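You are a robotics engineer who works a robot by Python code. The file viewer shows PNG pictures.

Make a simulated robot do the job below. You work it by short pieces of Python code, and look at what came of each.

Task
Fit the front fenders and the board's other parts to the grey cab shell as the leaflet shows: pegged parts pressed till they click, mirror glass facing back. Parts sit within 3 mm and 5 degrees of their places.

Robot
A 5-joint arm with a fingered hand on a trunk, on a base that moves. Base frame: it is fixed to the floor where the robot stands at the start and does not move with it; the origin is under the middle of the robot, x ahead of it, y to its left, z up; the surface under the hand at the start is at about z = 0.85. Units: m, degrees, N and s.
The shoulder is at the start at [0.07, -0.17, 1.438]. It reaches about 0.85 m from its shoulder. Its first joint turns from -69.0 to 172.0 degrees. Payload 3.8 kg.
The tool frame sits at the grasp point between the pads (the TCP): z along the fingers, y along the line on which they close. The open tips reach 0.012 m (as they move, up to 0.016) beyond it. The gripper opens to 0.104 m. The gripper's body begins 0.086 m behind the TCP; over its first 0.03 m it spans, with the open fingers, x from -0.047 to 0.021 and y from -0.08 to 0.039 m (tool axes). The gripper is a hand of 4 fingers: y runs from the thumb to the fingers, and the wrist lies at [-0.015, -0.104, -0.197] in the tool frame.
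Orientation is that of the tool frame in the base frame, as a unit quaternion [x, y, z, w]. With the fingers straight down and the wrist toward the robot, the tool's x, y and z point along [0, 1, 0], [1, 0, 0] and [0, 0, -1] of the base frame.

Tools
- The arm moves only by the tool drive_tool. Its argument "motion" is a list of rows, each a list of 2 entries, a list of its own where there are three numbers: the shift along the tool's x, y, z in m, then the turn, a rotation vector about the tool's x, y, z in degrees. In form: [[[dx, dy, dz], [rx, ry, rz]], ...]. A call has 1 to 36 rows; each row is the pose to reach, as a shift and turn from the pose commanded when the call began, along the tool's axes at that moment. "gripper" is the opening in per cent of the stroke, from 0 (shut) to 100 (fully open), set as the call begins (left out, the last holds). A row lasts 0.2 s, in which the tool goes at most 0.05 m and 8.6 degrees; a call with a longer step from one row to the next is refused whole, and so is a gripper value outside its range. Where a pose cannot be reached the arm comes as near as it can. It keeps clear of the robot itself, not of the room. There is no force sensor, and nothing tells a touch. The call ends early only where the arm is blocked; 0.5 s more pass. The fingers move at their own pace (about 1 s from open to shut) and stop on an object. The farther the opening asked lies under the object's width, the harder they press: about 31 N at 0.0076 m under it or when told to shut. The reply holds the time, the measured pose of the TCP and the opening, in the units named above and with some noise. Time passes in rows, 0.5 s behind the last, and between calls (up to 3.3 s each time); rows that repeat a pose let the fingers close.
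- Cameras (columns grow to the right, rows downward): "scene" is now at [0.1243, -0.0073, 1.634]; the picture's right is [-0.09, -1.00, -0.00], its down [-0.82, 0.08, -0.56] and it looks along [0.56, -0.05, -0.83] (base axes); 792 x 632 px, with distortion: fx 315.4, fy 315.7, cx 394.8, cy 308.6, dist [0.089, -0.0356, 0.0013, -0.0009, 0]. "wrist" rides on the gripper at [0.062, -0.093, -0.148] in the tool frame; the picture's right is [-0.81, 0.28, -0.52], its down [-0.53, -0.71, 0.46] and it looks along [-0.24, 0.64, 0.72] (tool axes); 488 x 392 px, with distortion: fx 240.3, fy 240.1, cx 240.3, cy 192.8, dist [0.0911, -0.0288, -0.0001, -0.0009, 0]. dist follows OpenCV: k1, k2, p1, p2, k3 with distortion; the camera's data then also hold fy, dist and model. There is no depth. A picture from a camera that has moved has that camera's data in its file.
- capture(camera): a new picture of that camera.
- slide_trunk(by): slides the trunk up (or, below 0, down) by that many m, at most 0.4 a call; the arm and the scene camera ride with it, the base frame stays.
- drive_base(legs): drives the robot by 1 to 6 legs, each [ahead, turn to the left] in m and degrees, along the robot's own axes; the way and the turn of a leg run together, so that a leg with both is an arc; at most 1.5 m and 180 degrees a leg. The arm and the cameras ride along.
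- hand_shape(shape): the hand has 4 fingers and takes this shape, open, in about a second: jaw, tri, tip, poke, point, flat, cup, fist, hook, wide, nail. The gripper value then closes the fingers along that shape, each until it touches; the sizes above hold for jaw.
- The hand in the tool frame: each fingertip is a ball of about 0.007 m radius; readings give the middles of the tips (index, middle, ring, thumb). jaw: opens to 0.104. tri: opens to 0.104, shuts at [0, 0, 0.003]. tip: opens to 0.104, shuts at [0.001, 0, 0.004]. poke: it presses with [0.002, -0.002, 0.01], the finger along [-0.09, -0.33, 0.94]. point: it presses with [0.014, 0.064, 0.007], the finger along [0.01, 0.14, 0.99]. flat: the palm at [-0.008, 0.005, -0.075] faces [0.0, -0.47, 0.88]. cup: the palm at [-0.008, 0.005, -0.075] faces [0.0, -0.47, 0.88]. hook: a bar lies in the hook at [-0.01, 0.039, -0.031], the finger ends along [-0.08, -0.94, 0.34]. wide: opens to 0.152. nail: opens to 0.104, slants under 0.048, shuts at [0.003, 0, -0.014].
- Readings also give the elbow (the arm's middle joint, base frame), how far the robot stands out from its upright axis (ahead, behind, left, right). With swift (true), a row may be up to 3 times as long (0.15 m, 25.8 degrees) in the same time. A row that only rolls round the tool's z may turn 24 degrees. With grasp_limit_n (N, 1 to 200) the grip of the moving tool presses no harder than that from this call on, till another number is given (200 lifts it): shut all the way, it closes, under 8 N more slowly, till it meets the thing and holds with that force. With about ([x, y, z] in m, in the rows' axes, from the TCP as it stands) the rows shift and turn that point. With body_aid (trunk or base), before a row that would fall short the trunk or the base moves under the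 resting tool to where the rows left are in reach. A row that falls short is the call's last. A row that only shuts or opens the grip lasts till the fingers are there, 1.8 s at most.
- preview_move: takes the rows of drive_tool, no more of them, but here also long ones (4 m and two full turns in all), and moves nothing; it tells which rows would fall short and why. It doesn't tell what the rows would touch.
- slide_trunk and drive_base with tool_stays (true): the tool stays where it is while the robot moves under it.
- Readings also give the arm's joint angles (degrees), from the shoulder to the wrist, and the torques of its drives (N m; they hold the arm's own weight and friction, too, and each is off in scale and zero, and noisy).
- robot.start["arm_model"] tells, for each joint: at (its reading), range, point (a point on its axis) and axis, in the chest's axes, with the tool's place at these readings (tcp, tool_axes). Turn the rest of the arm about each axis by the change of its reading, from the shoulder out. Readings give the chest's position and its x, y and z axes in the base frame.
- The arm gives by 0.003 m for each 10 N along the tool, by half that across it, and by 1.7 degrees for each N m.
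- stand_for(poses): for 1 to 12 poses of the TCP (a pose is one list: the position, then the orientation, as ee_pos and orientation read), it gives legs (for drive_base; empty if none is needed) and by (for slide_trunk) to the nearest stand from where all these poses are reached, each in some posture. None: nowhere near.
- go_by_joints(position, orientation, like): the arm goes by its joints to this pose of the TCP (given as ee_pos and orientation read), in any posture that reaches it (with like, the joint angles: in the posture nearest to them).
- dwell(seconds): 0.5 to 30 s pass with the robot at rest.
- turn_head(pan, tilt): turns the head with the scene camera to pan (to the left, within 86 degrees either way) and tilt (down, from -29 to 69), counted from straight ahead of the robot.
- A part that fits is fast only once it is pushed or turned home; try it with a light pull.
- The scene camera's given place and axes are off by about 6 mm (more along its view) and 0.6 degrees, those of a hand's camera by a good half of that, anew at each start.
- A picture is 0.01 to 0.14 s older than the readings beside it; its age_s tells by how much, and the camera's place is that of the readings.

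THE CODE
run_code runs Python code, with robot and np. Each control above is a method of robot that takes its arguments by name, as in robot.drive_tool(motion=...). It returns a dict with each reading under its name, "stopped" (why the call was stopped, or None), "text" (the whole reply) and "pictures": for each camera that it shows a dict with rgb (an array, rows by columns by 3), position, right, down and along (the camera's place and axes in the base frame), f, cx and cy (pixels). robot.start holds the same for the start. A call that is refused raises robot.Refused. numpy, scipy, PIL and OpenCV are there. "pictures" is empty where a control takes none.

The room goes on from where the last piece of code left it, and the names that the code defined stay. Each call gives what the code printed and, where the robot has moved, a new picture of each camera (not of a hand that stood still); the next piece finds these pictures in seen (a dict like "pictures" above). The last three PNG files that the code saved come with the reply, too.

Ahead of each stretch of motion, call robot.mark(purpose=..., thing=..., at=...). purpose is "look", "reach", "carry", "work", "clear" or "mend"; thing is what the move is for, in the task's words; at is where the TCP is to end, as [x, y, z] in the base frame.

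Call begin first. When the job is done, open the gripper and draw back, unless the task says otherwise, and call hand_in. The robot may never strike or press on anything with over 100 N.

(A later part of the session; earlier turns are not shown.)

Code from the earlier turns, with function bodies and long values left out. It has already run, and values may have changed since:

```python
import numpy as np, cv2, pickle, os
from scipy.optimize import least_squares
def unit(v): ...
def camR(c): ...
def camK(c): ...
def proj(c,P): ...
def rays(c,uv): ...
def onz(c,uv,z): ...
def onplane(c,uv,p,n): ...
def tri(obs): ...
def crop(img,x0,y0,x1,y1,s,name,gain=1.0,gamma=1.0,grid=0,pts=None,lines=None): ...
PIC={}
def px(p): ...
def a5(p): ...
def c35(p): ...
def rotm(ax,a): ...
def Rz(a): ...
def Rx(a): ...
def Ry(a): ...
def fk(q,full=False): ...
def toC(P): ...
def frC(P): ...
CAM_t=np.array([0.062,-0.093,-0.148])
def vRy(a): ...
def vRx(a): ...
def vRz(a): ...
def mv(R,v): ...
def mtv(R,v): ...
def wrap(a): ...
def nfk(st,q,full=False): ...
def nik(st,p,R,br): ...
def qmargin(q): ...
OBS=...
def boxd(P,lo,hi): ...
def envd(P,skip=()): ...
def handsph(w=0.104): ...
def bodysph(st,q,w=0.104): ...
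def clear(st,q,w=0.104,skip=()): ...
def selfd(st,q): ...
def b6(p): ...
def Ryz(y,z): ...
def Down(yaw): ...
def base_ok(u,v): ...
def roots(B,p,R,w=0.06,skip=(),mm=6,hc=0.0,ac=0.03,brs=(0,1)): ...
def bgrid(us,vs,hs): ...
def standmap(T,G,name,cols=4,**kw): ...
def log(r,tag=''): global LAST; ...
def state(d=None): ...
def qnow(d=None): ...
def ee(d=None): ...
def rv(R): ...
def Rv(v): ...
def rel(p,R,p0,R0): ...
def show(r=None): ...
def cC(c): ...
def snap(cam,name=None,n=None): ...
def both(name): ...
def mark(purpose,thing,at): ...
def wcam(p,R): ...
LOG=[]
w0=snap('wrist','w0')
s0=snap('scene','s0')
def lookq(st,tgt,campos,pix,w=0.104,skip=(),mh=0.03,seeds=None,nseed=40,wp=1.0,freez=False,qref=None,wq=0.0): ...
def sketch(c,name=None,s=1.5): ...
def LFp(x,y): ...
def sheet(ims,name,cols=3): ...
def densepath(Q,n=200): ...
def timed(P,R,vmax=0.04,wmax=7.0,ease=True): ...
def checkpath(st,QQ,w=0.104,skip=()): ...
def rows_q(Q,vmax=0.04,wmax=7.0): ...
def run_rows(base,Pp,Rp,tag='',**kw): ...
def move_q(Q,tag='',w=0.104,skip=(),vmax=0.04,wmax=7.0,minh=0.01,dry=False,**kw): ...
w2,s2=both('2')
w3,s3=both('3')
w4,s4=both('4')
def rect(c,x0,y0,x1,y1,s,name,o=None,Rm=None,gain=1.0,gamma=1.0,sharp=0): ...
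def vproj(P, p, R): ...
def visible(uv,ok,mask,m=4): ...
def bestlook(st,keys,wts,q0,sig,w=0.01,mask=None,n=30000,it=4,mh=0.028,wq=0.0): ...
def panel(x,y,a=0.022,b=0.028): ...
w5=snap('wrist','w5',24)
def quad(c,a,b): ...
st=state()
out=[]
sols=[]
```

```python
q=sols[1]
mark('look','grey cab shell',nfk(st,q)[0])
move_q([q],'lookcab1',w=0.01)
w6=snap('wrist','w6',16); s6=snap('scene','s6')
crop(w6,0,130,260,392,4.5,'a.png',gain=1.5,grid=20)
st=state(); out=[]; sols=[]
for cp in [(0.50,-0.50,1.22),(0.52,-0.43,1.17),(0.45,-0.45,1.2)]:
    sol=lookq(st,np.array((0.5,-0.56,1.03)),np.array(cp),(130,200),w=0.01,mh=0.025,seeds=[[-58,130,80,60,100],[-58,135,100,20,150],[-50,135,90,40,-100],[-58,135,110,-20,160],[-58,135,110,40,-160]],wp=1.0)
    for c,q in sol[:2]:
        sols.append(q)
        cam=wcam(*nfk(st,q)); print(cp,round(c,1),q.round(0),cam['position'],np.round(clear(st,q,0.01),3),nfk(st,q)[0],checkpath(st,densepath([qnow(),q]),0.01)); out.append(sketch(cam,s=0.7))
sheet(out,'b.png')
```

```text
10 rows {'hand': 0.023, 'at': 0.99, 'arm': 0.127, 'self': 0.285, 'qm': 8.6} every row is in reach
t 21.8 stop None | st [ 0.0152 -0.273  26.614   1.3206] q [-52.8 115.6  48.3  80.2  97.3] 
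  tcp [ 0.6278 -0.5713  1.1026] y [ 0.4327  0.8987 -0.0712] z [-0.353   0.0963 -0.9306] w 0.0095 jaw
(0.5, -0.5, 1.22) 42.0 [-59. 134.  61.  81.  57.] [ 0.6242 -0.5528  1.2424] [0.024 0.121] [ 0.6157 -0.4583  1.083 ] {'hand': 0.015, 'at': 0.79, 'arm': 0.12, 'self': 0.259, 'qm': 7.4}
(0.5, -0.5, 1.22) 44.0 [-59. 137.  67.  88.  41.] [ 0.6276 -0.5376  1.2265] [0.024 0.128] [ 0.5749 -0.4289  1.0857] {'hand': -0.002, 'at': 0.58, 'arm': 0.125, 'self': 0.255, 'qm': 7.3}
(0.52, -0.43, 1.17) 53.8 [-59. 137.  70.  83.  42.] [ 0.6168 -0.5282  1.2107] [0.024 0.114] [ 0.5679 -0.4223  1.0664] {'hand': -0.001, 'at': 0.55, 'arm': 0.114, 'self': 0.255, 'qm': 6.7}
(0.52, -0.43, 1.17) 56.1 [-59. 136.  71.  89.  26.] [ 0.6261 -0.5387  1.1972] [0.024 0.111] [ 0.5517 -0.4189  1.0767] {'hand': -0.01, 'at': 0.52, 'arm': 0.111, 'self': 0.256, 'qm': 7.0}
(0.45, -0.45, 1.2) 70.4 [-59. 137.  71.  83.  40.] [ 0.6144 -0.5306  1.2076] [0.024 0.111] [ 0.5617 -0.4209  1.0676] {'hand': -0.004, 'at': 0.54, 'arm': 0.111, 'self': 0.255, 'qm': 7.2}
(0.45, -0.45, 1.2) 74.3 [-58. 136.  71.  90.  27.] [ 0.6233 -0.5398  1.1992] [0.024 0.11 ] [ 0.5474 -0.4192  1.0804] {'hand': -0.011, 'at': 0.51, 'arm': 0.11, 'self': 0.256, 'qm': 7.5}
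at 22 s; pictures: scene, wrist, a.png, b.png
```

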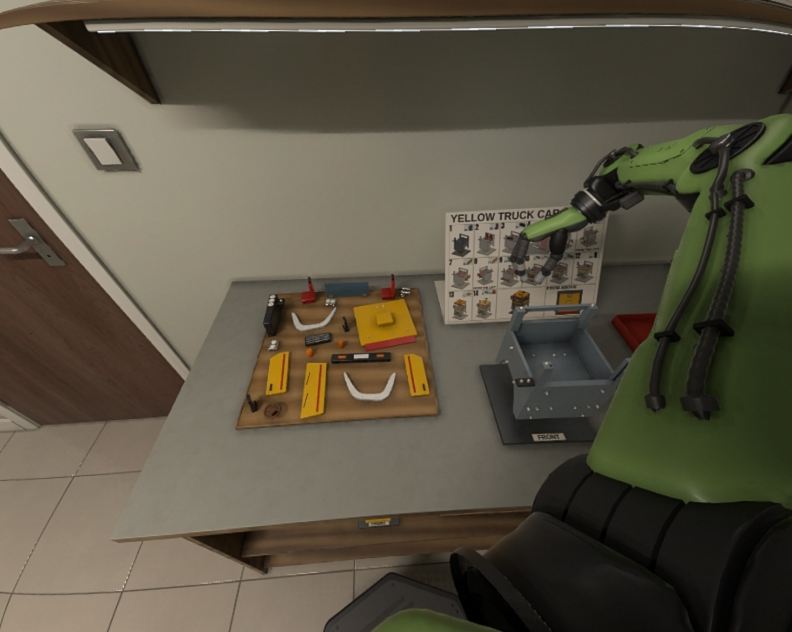

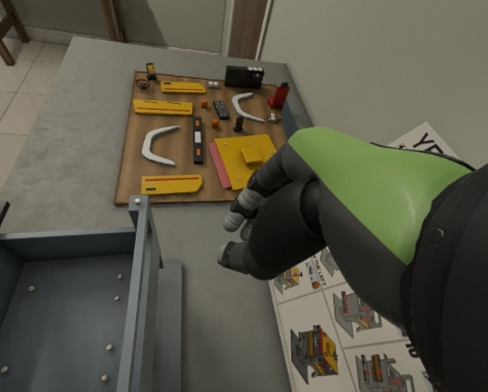

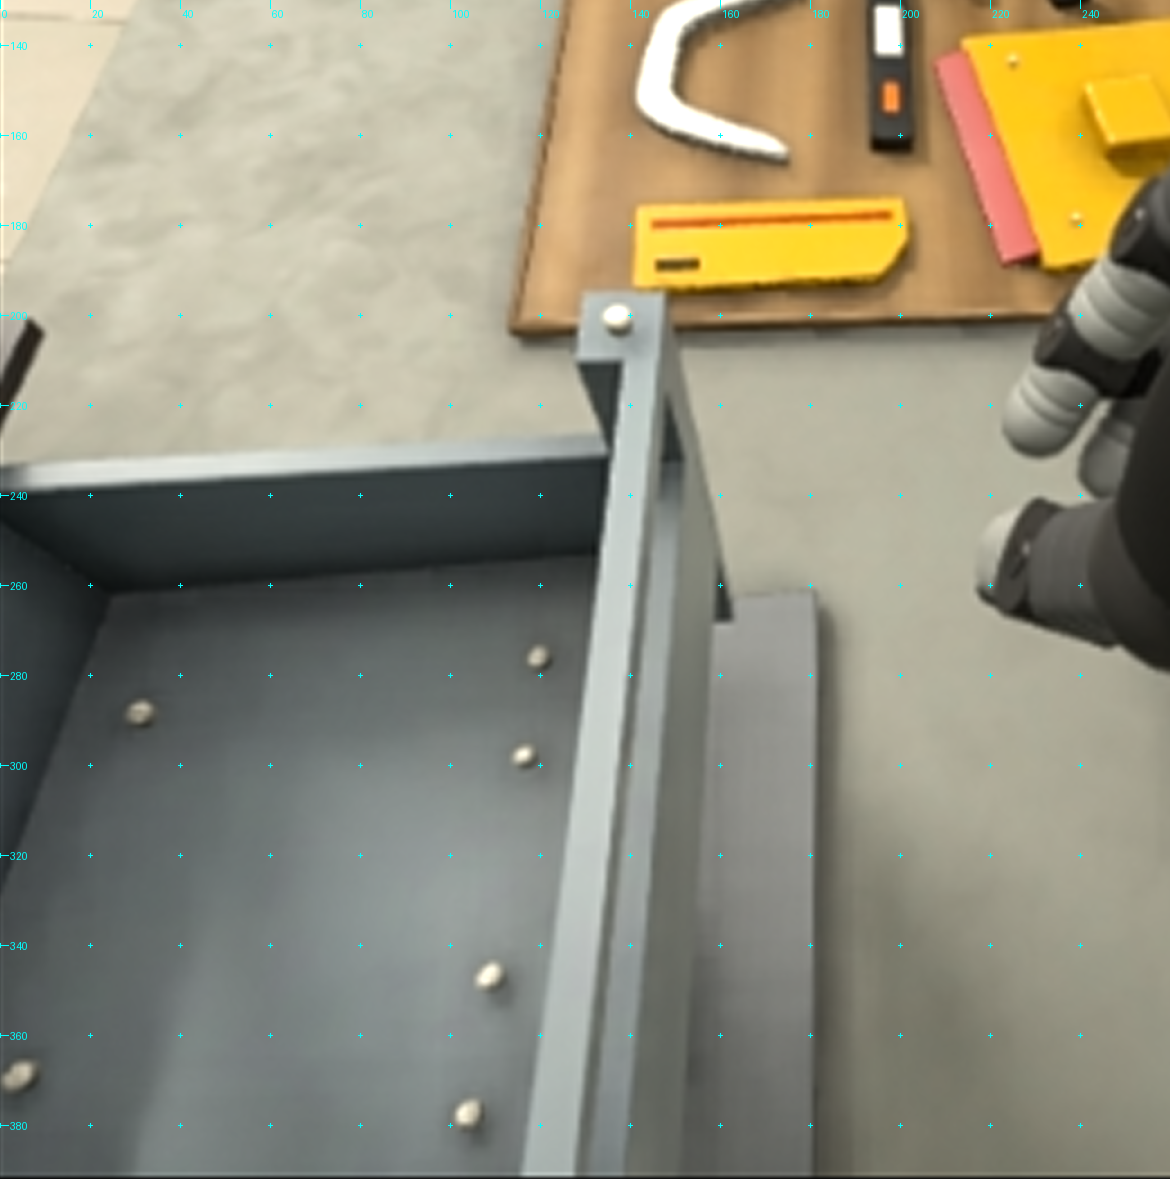

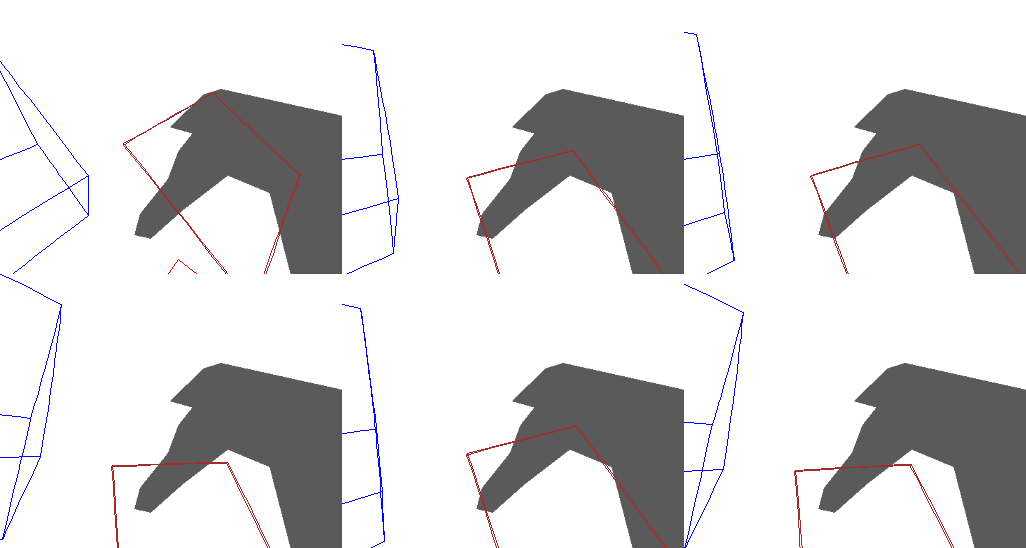

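```python
for n in ['w0','w2','w3','w4','w5','w6']:
    c=PIC[n]; d=c['read']; p,R=ee(d); pf,Rf=nfk(state(d),qnow(d)); Rc=camR(c)
    print(n,'ee:',(R.T@(c['position']-p)*1000).round(1),rv(R.T@Rc).round(2),' fk:',(Rf.T@(c['position']-pf)*1000).round(1),rv(Rf.T@Rc).round(2),'ee-fk',((p-pf)*1000).round(1))
for n in ['s0','s1','s2','s3','s4','s5','s6']:
    c=PIC[n]; d=c['read']; s=state(d); Rb=Rz(s[2]); print(n,d['head pan, tilt'],(Rb.T@(c['position']-s[[0,1,3]])*1000).round(1),c['position'],c['along'])
crop(w0,75,120,265,330,5.5,'a.png',gain=1.5,grid=10)
crop(s6,475,295,635,450,7,'b.png',gain=1.6,grid=10)
crop(s6,230,268,445,435,6,'c.png',gain=1.3,grid=10)
```

```text
w0 ee: [  63.4  -93.6 -147.1] [-33.47  48.37 142.44]  fk: [  63.4  -94.5 -147.3] [-33.37  48.29 142.41] ee-fk [-0.9  0.4  0.1]
w2 ee: [  62.8  -91.8 -147.6] [-33.39  48.23 142.57]  fk: [  63.1  -92.5 -148.1] [-33.43  48.36 142.55] ee-fk [-0.5  0.   0.6]
w3 ee: [  63.   -92.2 -147.8] [-33.4   48.34 142.57]  fk: [  63.2  -92.  -147.8] [-33.48  48.27 142.5 ] ee-fk [0.2 0.  0.1]
w4 ee: [  63.6  -95.1 -148.3] [-33.26  48.35 142.36]  fk: [  64.2  -94.1 -148.7] [-33.26  48.21 142.53] ee-fk [0.4 0.7 0.1]
w5 ee: [  61.1  -90.2 -146.7] [-33.42  48.02 142.55]  fk: [  62.9  -90.1 -147.1] [-33.3   48.21 142.56] ee-fk [-1.1  1.6 -1. ]
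w6 ee: [  61.9  -92.8 -148. ] [-33.46  48.4  142.45]  fk: [  62.7  -92.  -148.2] [-33.37  48.35 142.42] ee-fk [-0.5  1.1  0.4]
s0 [-5.3, 55.9] [123.2  -7.3 196. ] [ 0.1163 -0.0445  1.634 ] [ 0.5162 -0.2183 -0.8282]
s1 [-70.0, 58.1] [ 73.6 -68.  193.2] [ 0.0506 -0.0874  1.6312] [ 0.0221 -0.528  -0.849 ]
s2 [-30.1, 45.0] [123.4 -43.  211.2] [ 0.1454 -0.255   1.6493] [ 0.7055 -0.0434 -0.7073]
s3 [-30.1, 45.0] [124.3 -42.  211.3] [ 0.1449 -0.2545  1.532 ] [ 0.7058 -0.0434 -0.7071]
s4 [-30.1, 45.0] [124.3 -42.1 211.3] [ 0.1454 -0.2549  1.5319] [ 0.7055 -0.0433 -0.7073]
s5 [-30.1, 45.0] [124.4 -42.1 211.3] [ 0.1453 -0.255   1.5319] [ 0.7056 -0.0433 -0.7073]
s6 [-30.1, 45.0] [124.3 -42.1 211.3] [ 0.1452 -0.2549  1.5319] [ 0.7056 -0.0433 -0.7072]
at 22 s; pictures: a.png, b.png, c.png
```

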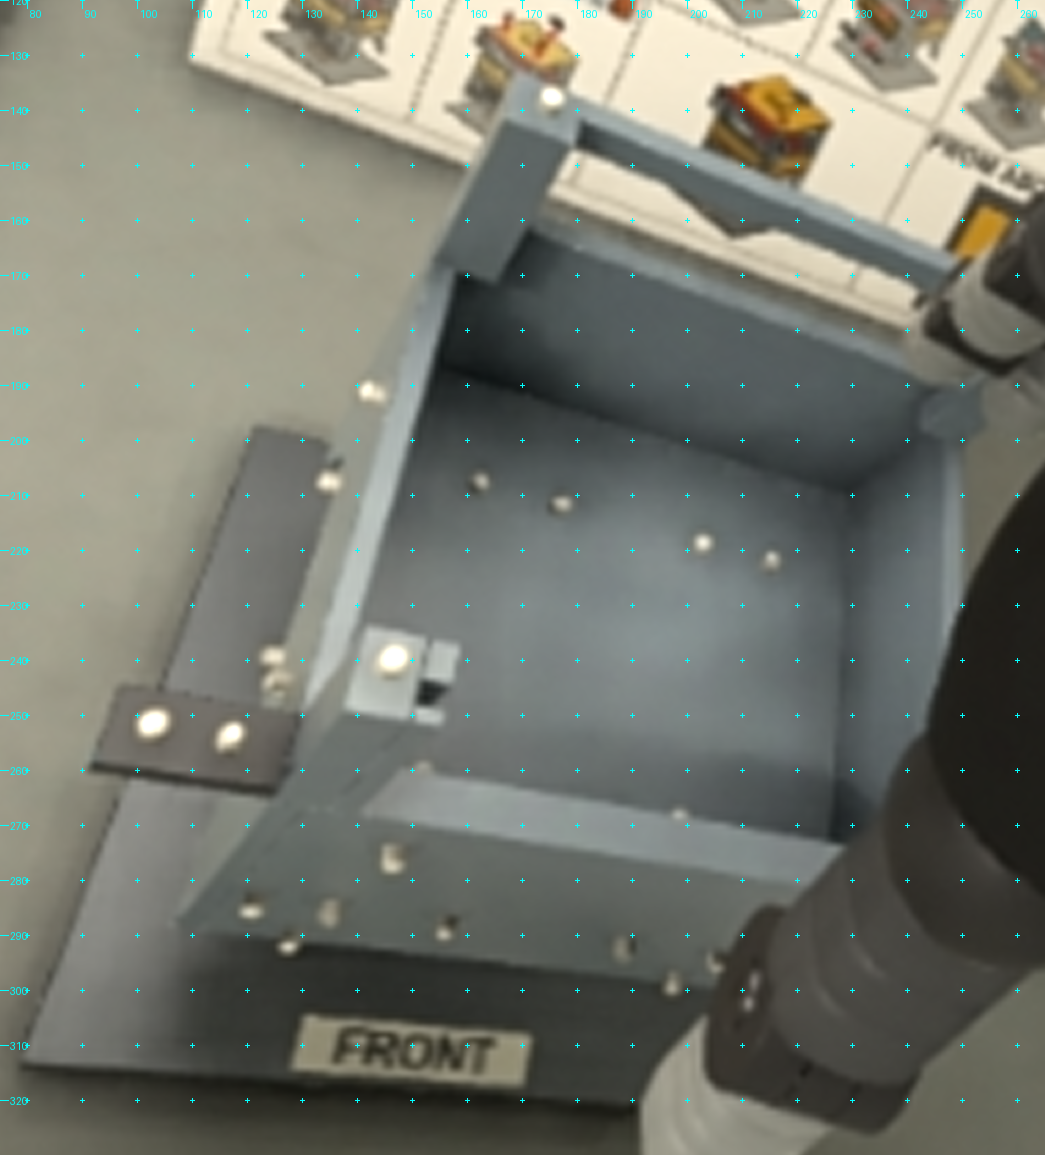

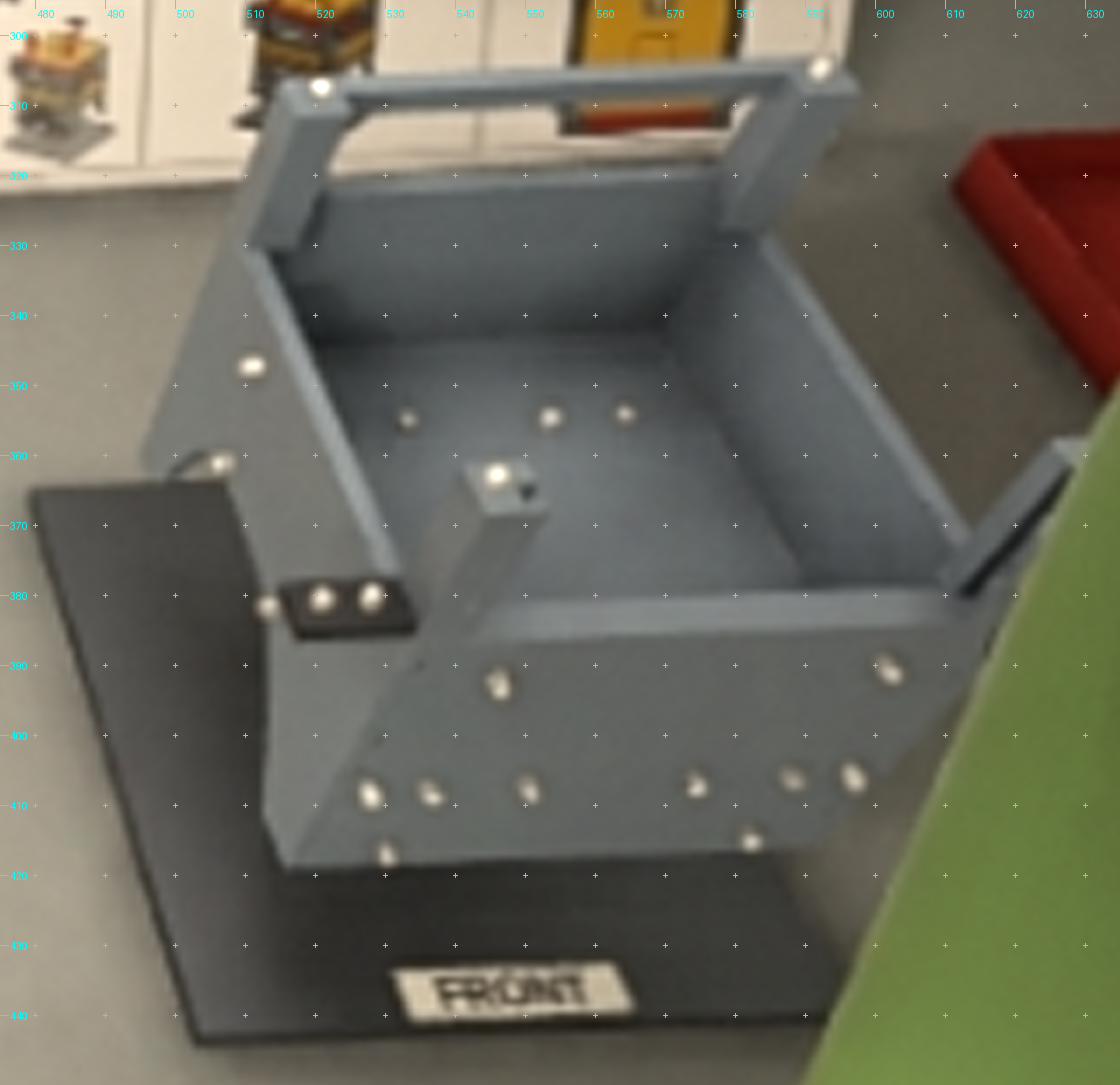

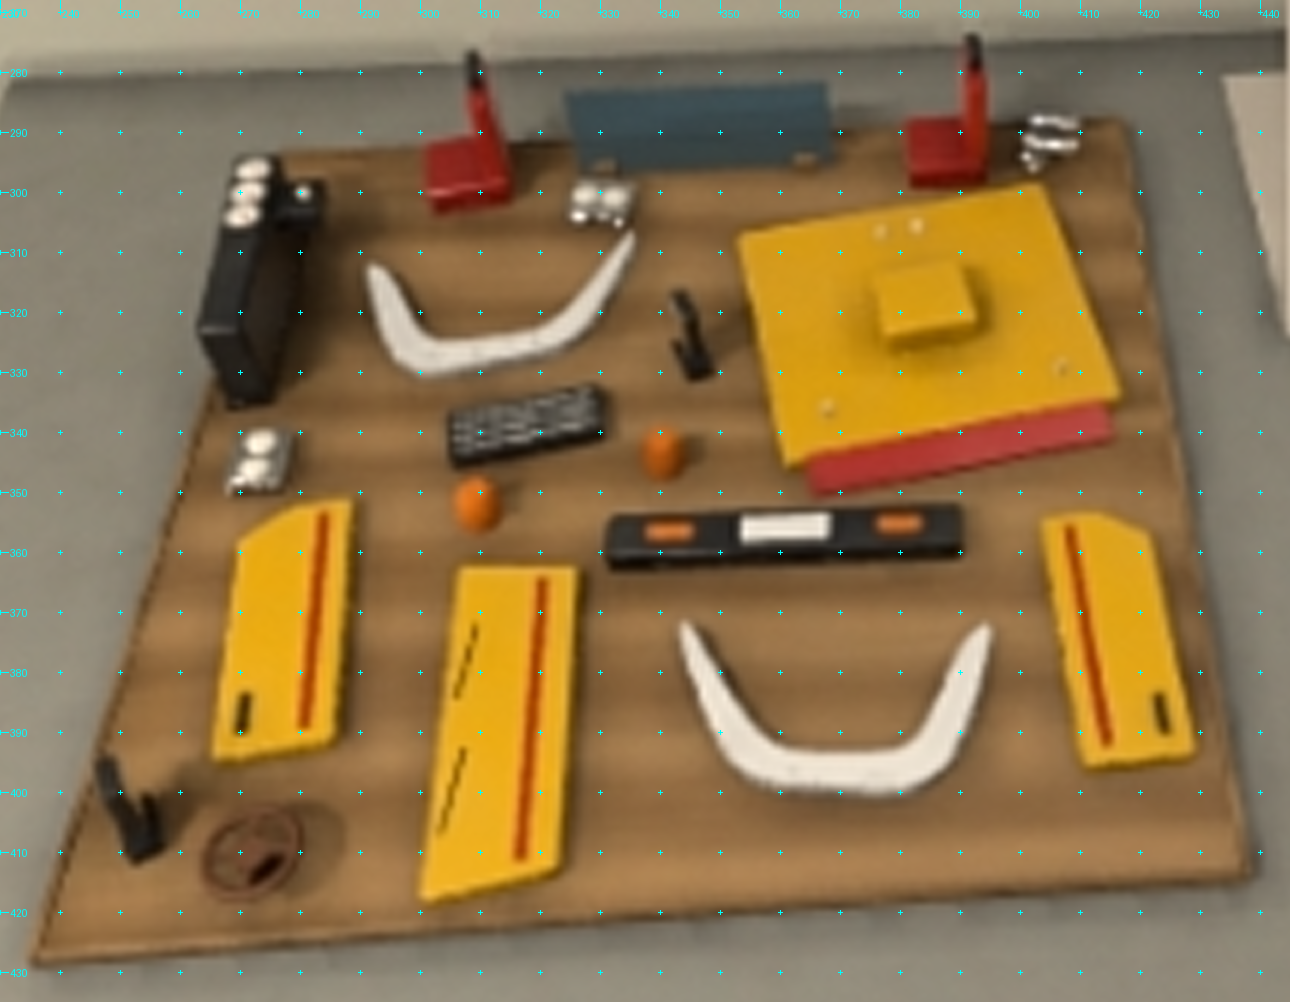

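```python
for src in ('ee','fk'):
    A=[];B=[]
    for n in ['w0','w2','w3','w4','w5','w6']:
        c=PIC[n]; d=c['read']; p,R=ee(d) if src=='ee' else nfk(state(d),qnow(d))
        A.append(np.c_[R,np.eye(3)]); B.append(c['position']-p)
    A=np.vstack(A);B=np.concatenate(B); x=np.linalg.lstsq(A,B,rcond=None)[0]; print(src,x*1000,'\n',((B-A@x)*1000).reshape(-1,3))
for n in ['w0','w2','w3','w4','w5','w6']:
    c=PIC[n]; d=c['read']; p,R=ee(d); print(n,((c['position']-p-R@CAM_t)*1000).round(1),c['age_s'],d['joint torques'])
for d in LOG: print(d['tag'],d['t'],d['ee_pos'],d['chest position'],d['robot x, y, heading'],d['joint angles'])
crop(w3,0,0,250,330,4,'a.png',gain=1.2,grid=20)
crop(w6,105,55,305,210,6.5,'b.png',gain=1.2,grid=10)
```

```text
ee [  61.6925  -94.3603 -147.7676    1.2135    1.806    -0.3998] 
 [[ 0.0216 -0.3968 -0.2883]
 [ 0.5689  0.3206  0.2322]
 [ 0.1206  0.3713  0.394 ]
 [-2.4723 -0.2047 -0.2404]
 [ 2.3909  0.241  -0.7182]
 [-0.6297 -0.3314  0.6207]]
fk [  61.8113  -93.5557 -148.5578    0.3039    1.8786   -1.0176] 
 [[-0.738  -0.1144 -0.2119]
 [ 0.0525 -0.307   0.5103]
 [ 0.5042  0.0608  0.2298]
 [-1.3233  0.0616 -0.1598]
 [ 2.007   0.3185 -1.2916]
 [-0.5024 -0.0195  0.9231]]
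w0 [-0.2  1.5 -0.9] 0.025 [14.68, 4.18, -0.7, -3.64, 0.1, -0.2, 0.18]
w2 [ 0.7  1.2 -0.4] 0.016 [14.68, 4.12, -0.66, -3.71, 0.09, -0.18, 0.19]
w3 [ 0.3  1.3 -0.2] 0.045 [14.07, 3.8, -0.46, -3.5, 0.08, -0.31, 0.14]
w4 [-2.4  0.8 -1. ] 0.032 [11.87, 5.62, -0.65, -4.5, 0.11, -0.54, 0.22]
w5 [ 2.9  0.8 -0.9] 0.027 [10.44, 6.69, -0.66, -5.1, 0.08, -0.29, 0.19]
w6 [ 0.2  0.1 -0. ] 0.022 [10.79, 6.22, -0.67, -3.78, 0.07, 0.48, 0.11]
start 0.0 [0.5762, -0.42, 1.1528] [0.0011, -0.0, 1.438] [0.0014, -0.0037, -0.2] [-53.0, 135.2, 0.0, 88.3, 0.0, 1.7, 135.3]
head 1.8 [0.5762, -0.4201, 1.1528] [0.0011, -0.0, 1.438] [0.0014, -0.0037, -0.2] [-53.0, 135.3, 0.0, 88.3, 0.0, 1.7, 135.3]
base 11.4 [0.8022, -0.1536, 1.1528] [0.0979, -0.2532, 1.4384] [0.0963, -0.256, 44.0] [-53.1, 135.3, 0.0, 88.3, 0.0, 1.7, 135.3]
head 12.8 [0.8023, -0.1536, 1.1528] [0.0973, -0.2543, 1.4381] [0.0963, -0.256, 44.0] [-53.1, 135.3, 0.0, 88.3, 0.0, 1.7, 135.3]
trunk 14.8 [0.8031, -0.154, 1.0355] [0.0967, -0.2554, 1.3207] [0.0963, -0.256, 44.0] [-53.1, 135.4, 0.0, 88.2, 0.0, 1.7, 135.4]
lookL 17.0 [0.9722, -0.3562, 1.0647] [0.0972, -0.2555, 1.3206] [0.0963, -0.256, 44.0] [-58.2, 121.1, 0.0, 65.7, 0.0, -9.7, 112.6]
lookR 19.3 [0.9822, -0.4652, 1.1208] [0.0971, -0.2557, 1.3206] [0.0963, -0.256, 44.0] [-57.4, 115.6, 0.0, 38.6, 0.0, 31.8, 76.7]
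lookcab1 21.8 [0.7711, -0.3547, 1.1026] [0.097, -0.2556, 1.3206] [0.0963, -0.256, 44.0] [-52.8, 115.6, 0.0, 48.3, 0.0, 80.2, 97.3]
at 22 s; pictures: a.png, b.png
```

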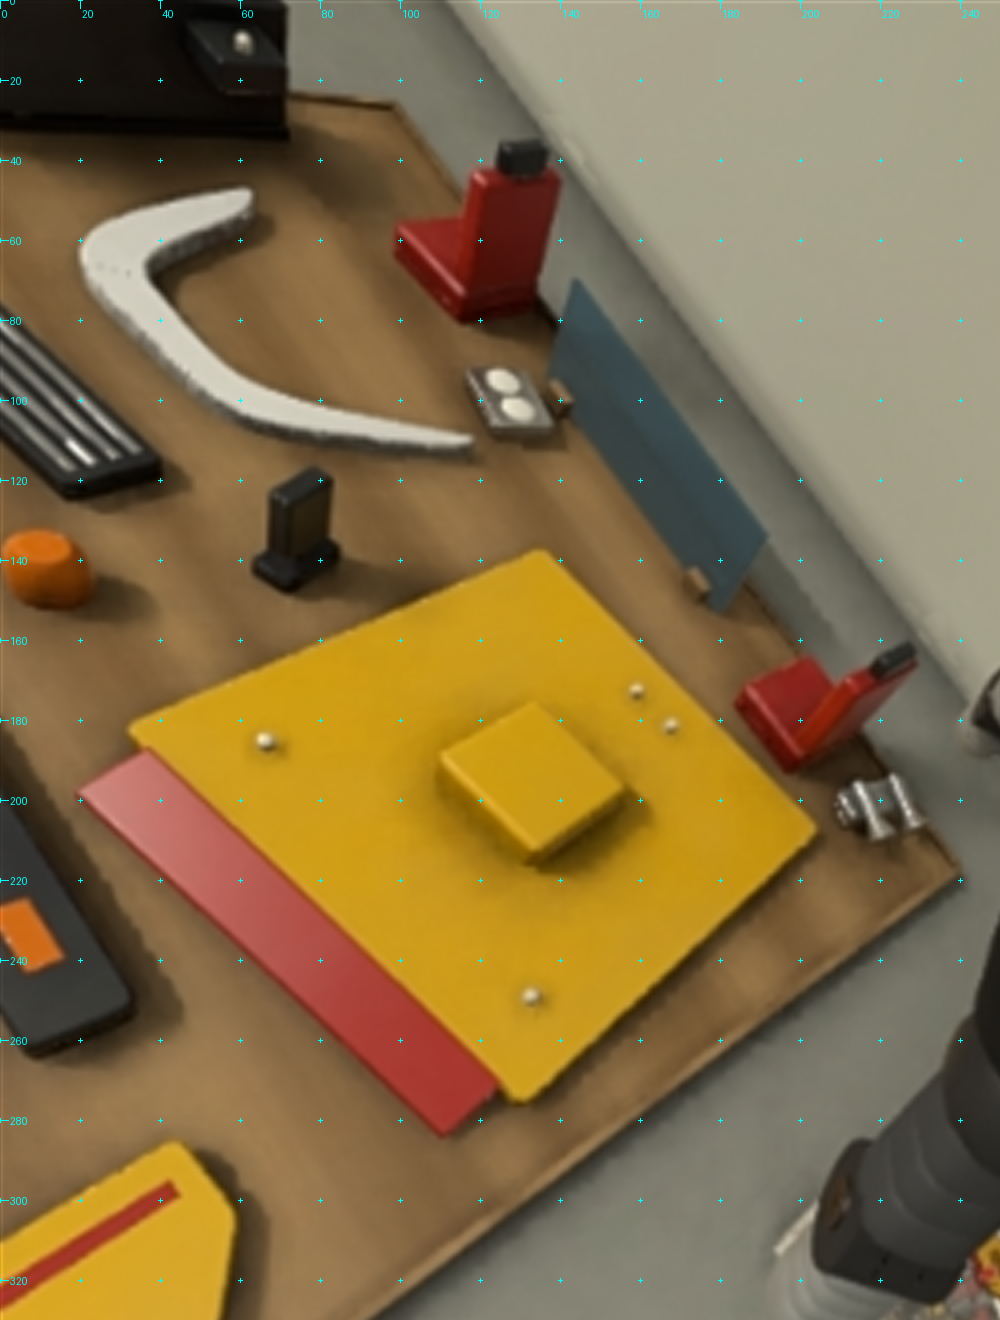

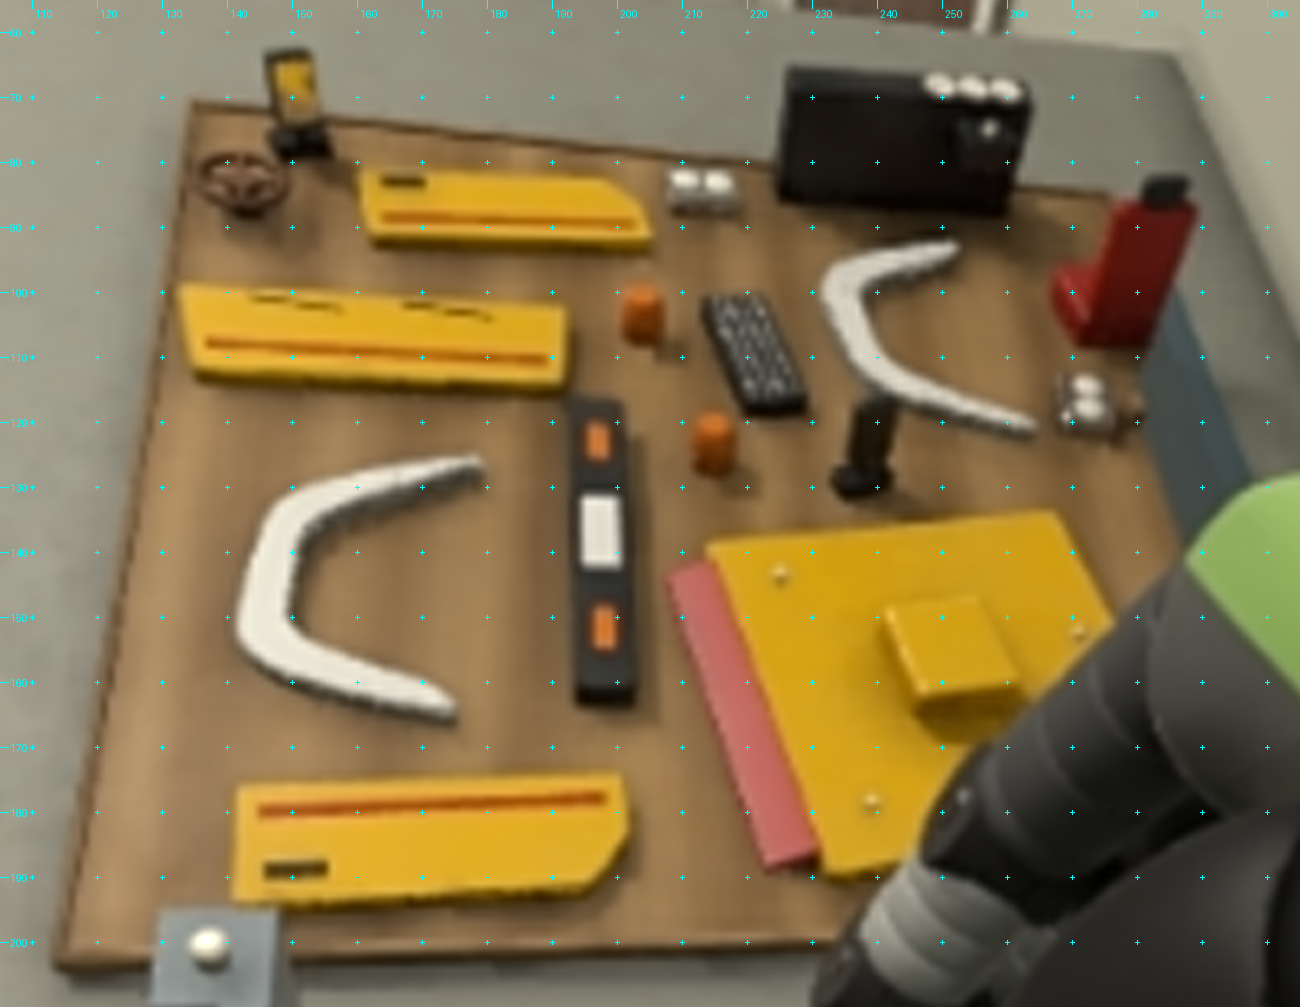

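```python
lib8=r'''
def blob(c,uv,r,sat=0.6,it=3):
    I=c['rgb'] if isinstance(c,dict) else c; u=np.array(uv,float); H,W=I.shape[:2]
    g=np.arange(-r-2,r+2.01,0.25); X,Y=np.meshgrid(g,g); D=np.hypot(X,Y); con=0
    for k in range(it):
        if not(r<u[0]<W-1-r and r<u[1]<H-1-r): return None
        A=cv2.remap(I.astype(np.float32),(X+u[0]).astype(np.float32),(Y+u[1]).astype(np.float32),cv2.INTER_CUBIC,borderMode=cv2.BORDER_REPLICATE)
        bg=np.median(A[(D>r)&(D<r+1.2)],0); fg=A[D<max(0.8,r*0.4)].mean(0); d=fg-bg; con=np.linalg.norm(d)
        w=((A-bg)@d)/(d@d+1e-6); w=np.clip((w-0.2)/(sat-0.2),0,1)*(D<=r)
        if w.sum()<1: return None
        u=u+np.array([(w*X).sum(),(w*Y).sum()])/w.sum()
    return u,con,np.sqrt(w.sum()/16/np.pi)
CAL=dict(wrist=np.zeros(6),scene=np.zeros(6))
def adj(c,d):
    R=camR(c); o=dict(c); o['position']=c['position']+R@(d[:3]/1000); R=R@Rv(d[3:6])
    o['right'],o['down'],o['along']=R.T
    return o
def cal(c):
    if isinstance(c,str): c=PIC[c]
    o=adj(c,CAL[c['cam']])
    if c.get('own') is not None: o=adj(o,c['own'])
    return o
'''
open('/workdir/lib8.py','w').write(lib8); exec(lib8)
OB={}
OB['w0']=dict(RL=(175.3,137.5),FL=(146.5,239.6),ML1=(102.8,251.2),ML2=(117,253.3),S1=(162.4,207.5),S2=(177,211.4),S3=(202.8,218.5),S4=(215.3,221.6),DL1=(142.5,191),FeL1=(134.8,207.4),P1=(146.3,276),L1=(120.6,285.5),L2=(134.9,286),G1=(155.7,289),G2=(188.5,292),B1=(127.4,292),B2=(197,299))
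OB['s6']=dict(RL=(520.8,307.4),RR=(592.2,304.6),FL=(546,362.7),ML1=(521,380.4),ML2=(528.1,380),S2=(533.3,354.8),S3=(553.6,354.5),S4=(564.4,354),DL1=(511,347.2),FeL1=(506.6,361),FeL2=(513.2,381.4),P1=(546.3,392.7),P2=(602.2,390.7),L1=(527.9,408.5),L2=(536.6,408.4),G1=(550.5,407.9),G2=(574.6,407.3),L3=(588.4,406.4),L4=(597,406),B1=(530.4,417.1),B2=(582.4,415.1),
  rB1=(367.8,335.8),rB2=(407,329.2),rH1=(376.8,306.5),rH2=(382.7,305.6),dpeg=(280.5,300.1),bo1=(341.7,356.4),bo2=(379.8,355.1),bw=(360.9,355.7),h1=(270.4,387),h2=(423.6,387),di1=(270.4,303.8),di2=(271.2,299.8),di3=(272.1,296.1))
OB['w6']=dict(RL=(137,200.5),S1=(119.6,275.8),S2=(116.4,297.8),S3=(108.7,346.8),S4=(104,377.4),rB1=(225.1,143.1),rB2=(239,178.3),dpeg=(257.4,74.9),bo1=(197,122.8),bo2=(198.1,151.6),bw=(197.4,136.7),h1=(167,83),h2=(150.7,188.8),di1=(249.6,68),di2=(254.7,68.4),di3=(259.7,68.8))
OB['s0']=dict(RL=(503.6,225.4),RR=(550.6,210.4),FL=(534.6,262),ML1=(517.2,279.8),ML2=(521.6,278.4),S3=(526.2,255.8),S4=(533.2,253.6),DL1=(499.6,259),FeL1=(496.2,270),FeL2=(505,283.6),P1=(533.4,283.8),P2=(566.8,271.4),L1=(519.2,299),L2=(525.4,297.4),G2=(548,288),L4=(562.8,283.8),B2=(552,293),
  rB1=b6((705,434)),rB2=b6((884,348)),rH1=b6((679,273)),dpeg=b6((158,367)),bo1=b6((625,571)),bo2=b6((811,511)),bw=b6((720,542)),h1=b6((340,812)),h2=b6((1076,596)),di1=b6((118,401)),di2=b6((109,379)),di3=b6((101,356)))
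OB['s1']=dict(RL=(160.3,254.8),FL=(220.5,258.5),ML1=(227.7,282.5),ML2=(229,278.3),DL1=(195.6,281.2),FeL1=(206.4,291.2),FeL2=(226.1,293.3),P1=(243.6,272.5),P2=(255.4,243),S4=(218.7,252),
  rB1=(101.2,427.1),rB2=(117.5,379.2),rH1=(57.5,413.1),rH2=(60.7,404.9),bo1=(114,461.2),bo2=(137.8,413.2),bw=(126.5,436.2),h1=(110.6,559.2),h2=(198.8,371.7))
OB['s2']=dict(RL=(505.5,345.8),RR=(568,343.3),FL=(525.1,399.5),ML1=(504.5,413),ML2=(510.5,412.7),S2=(517.5,385.3),S3=(535.8,385),S4=(545.3,384.6),DL1=(497.5,379.8),FeL1=(494.3,391),P1=(527.5,423),L1=(512.3,435.4),L2=(519.5,435.2),G1=(531.8,434.3),G2=(552.5,433.7),B1=(514.7,441.8),B2=(560,440))
OB['w2']=dict(rB1=(64.4,222),rB2=(116.5,271.2),rH1=(141,205.1),rH2=(148,211.8),dpeg=(61.8,75.7),bo2=(19.3,264.4),di1=(40.6,63.8),di2=(50.8,63.3),di3=(60.6,63.1))
OB['w3']=dict(rB1=(66.5,185.3),rB2=(132.8,249),rH1=(159.2,172.6),rH2=(167.7,181.3),dpeg=(60.8,10.5))
def refine(OB):
    O={}
    for n,ob in OB.items():
        O[n]={}
        for k,uv in ob.items():
            if k[0] in 'bhd' and k!='dpeg': O[n][k]=np.array(uv); continue
            b=blob(PIC[n],uv,3.5 if n[0]=='w' else 2.4)
            O[n][k]=b[0] if b is not None and np.linalg.norm(b[0]-uv)<0.8 else np.array(uv)
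    return O
def BA(O,own=0.0,verbose=True):
    names=sorted({k for ob in O.values() for k in ob}); names=[k for k in names if sum(k in ob for ob in O.values())>=2]
    P0=np.array([tri([(cal(n),ob[k]) for n,ob in O.items() if k in ob])[0] for k in names]); pics=list(O); ix={k:i for i,k in enumerate(names)}
    def f(x,det=False):
        P=x[12:12+3*len(names)].reshape(-1,3)/1000; r=[]; D={}
        for j,n in enumerate(pics):
            c=adj(PIC[n],x[:6] if n[0]=='w' else x[6:12])
            if own: c=adj(c,x[12+3*len(names)+6*j:][:6])
            ks=[k for k in O[n] if k in ix]; e=proj(c,P[[ix[k] for k in ks]])-np.array([O[n][k] for k in ks]); r.append(e.ravel()/0.25); D[n]=(ks,e)
        r.append(x[:12]/np.array([4,4,4,.5,.5,.5,7,7,10,.8,.8,.8]))
        if own: r.append((x[12+3*len(names):].reshape(-1,6)/(own*np.array([1,1,1,.1,.1,.1]))).ravel())
        return D if det else np.concatenate(r)
    x0=np.r_[CAL['wrist'],CAL['scene'],P0.ravel()*1000,np.zeros(6*len(pics) if own else 0)]
    o=least_squares(f,x0,loss='soft_l1',f_scale=1.5); x=o.x; sd=np.sqrt(np.diag(np.linalg.inv(o.jac.T@o.jac)))
    if verbose:
        print('cost',o.cost,'wrist',x[:6].round(2),'+-',sd[:6].round(2),'\n scene',x[6:12].round(2),'+-',sd[6:12].round(2))
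        for j,(n,(ks,e)) in enumerate(f(x,True).items()): print(n,'rms',np.sqrt((e**2).mean()).round(2),'mean',e.mean(0).round(2),[(k,v.round(1).tolist()) for k,v in zip(ks,e) if np.abs(v).max()>0.7],x[12+3*len(names)+6*j:][:6].round(2) if own else '')
    return x,dict(zip(names,x[12:12+3*len(names)].reshape(-1,3)/1000))
O=refine(OB); x,PT=BA(O); x2,PT2=BA(O,own=1.0)
for k in PT: print(k,(PT[k]*1000).round(1),((PT2[k]-PT[k])*1000).round(1))
```

```text
cost 87.1704277568117 wrist [ 2.58  2.24  0.74  0.18  0.31 -0.14] +- [0.62 0.6  0.58 0.06 0.07 0.06] 
 scene [ 5.37  8.56 10.3  -0.38  0.25  0.44] +- [0.61 0.74 0.47 0.04 0.04 0.03]
w0 rms 0.22 mean [ 0.07 -0.02] [] 
s6 rms 0.18 mean [0.02 0.01] [] 
w6 rms 0.2 mean [-0.01  0.1 ] [] 
s0 rms 0.19 mean [-0.01 -0.03] [] 
s1 rms 0.18 mean [-0.01  0.03] [] 
s2 rms 0.17 mean [0.02 0.02] [] 
w2 rms 0.31 mean [ 0.14 -0.11] [('rH1', [0.2, -0.8])] 
w3 rms 0.48 mean [-0.52 -0.04] [('rB1', [-0.9, -0.6]), ('dpeg', [-0.7, -0.2])] 
cost 60.40253594146067 wrist [ 3.06  2.27  0.2   0.32  0.32 -0.13] +- [1.91 2.3  2.17 0.14 0.17 0.16] 
 scene [ 5.74  7.07  9.   -0.39  0.22  0.44] +- [1.49 2.42 2.66 0.1  0.13 0.15]
w0 rms 0.18 mean [ 0.01 -0.02] [] [ 0.52  0.   -0.4   0.02  0.06  0.09]
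s6 rms 0.14 mean [ 0. -0.] [] [ 0.38  0.19  0.92  0.   -0.01  0.  ]
w6 rms 0.12 mean [ 0.   -0.01] [] [-0.31  0.34  0.47 -0.06  0.02  0.01]
s0 rms 0.18 mean [ 0.01 -0.  ] [] [ 0.   -0.04 -0.35 -0.01 -0.01  0.01]
s1 rms 0.17 mean [0.   0.01] [] [-0.09  0.11 -0.27 -0.01  0.01 -0.03]
s2 rms 0.16 mean [0.   0.01] [] [-0.17 -0.14 -0.1   0.01  0.02  0.01]
w2 rms 0.22 mean [-0.   -0.03] [('rH1', [-0.2, -0.7])] [ 0.03  0.02  0.38  0.05  0.01 -0.07]
w3 rms 0.27 mean [ 0.01 -0.02] [] [-0.05 -0.21 -0.43  0.   -0.07 -0.02]
B1 [ 417.  -541.6  925.1] [ 0.9 -0.7  0.2]
B2 [ 417.3 -642.1  923.4] [ 0.9 -1.   0.1]
DL1 [ 519.  -516.1 1013.2] [ 1.1 -0.6  0.6]
FL [ 429.7 -522.7 1088.8] [ 0.5 -0.5  1. ]
FeL1 [ 514.9 -516.8  972.7] [ 1.1 -0.7  0.4]
FeL2 [ 471.9 -517.3  965.2] [ 0.5 -0.3  1.1]
G1 [ 416.3 -568.6  960.5] [ 0.8 -0.7  0.4]
G2 [ 418.3 -614.9  955.9] [ 0.8 -0.9  0.4]
L1 [ 417.7 -527.6  958.4] [ 0.8 -0.6  0.5]
L2 [ 418.3 -543.9  957.2] [ 0.8 -0.6  0.5]
L4 [ 407.7 -642.8  975.6] [0.2 0.4 2. ]
ML1 [ 428.7 -495.5 1040.9] [ 0.6 -0.5  0.9]
ML2 [ 428.7 -507.4 1040.6] [ 0.6 -0.5  0.9]
P1 [ 417.7 -543.4 1014.5] [ 0.6 -0.6  0.8]
P2 [ 418.4 -642.2 1010.5] [0.1 0.4 2. ]
RL [ 555.  -527.  1089.1] [ 0.6 -0.6  1.1]
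RR [ 555.9 -663.  1086.5] [ 1.1 -0.9  0.6]
S1 [ 523.3 -551.2  976.5] [ 0.7 -0.5  1.7]
S2 [ 523.3 -573.2  976.9] [ 0.6 -0.4  1.5]
S3 [ 522.7 -615.1  976.2] [ 0.6 -0.2  1.4]
S4 [ 522.6 -637.2  976.3] [ 0.6 -0.1  1.4]
bo1 [ 630.1 -158.4  865.3] [0.7 0.1 0.8]
bo2 [ 626.6 -254.7  865.3] [0.8 0.  0.7]
bw [ 628.3 -206.7  865.1] [0.6 0.1 0.8]
di1 [791.3  36.2 907. ] [0.1 0.2 1.4]
di2 [806.8  37.2 906.9] [0.1 0.2 1.4]
di3 [822.2  37.7 906.9] [0.1 0.2 1.5]
dpeg [812.2  15.  900.5] [-0.6 -0.1  2.3]
h1 [559.6   1.  862. ] [0.7 0.4 0.7]
h2 [ 531.8 -353.3  861.9] [ 0.5 -0.2  0.9]
rB1 [ 693.1 -224.5  863.7] [0.2 0.3 1.4]
rB2 [ 710.8 -331.8  863.6] [0.3 0.3 1.2]
rH1 [ 803.5 -251.9  863.8] [-0.1  0.4  1.8]
rH2 [ 805.8 -270.   863.8] [0.1 0.4 1.6]
at 22 s; pictures: none, as the robot has not moved
```

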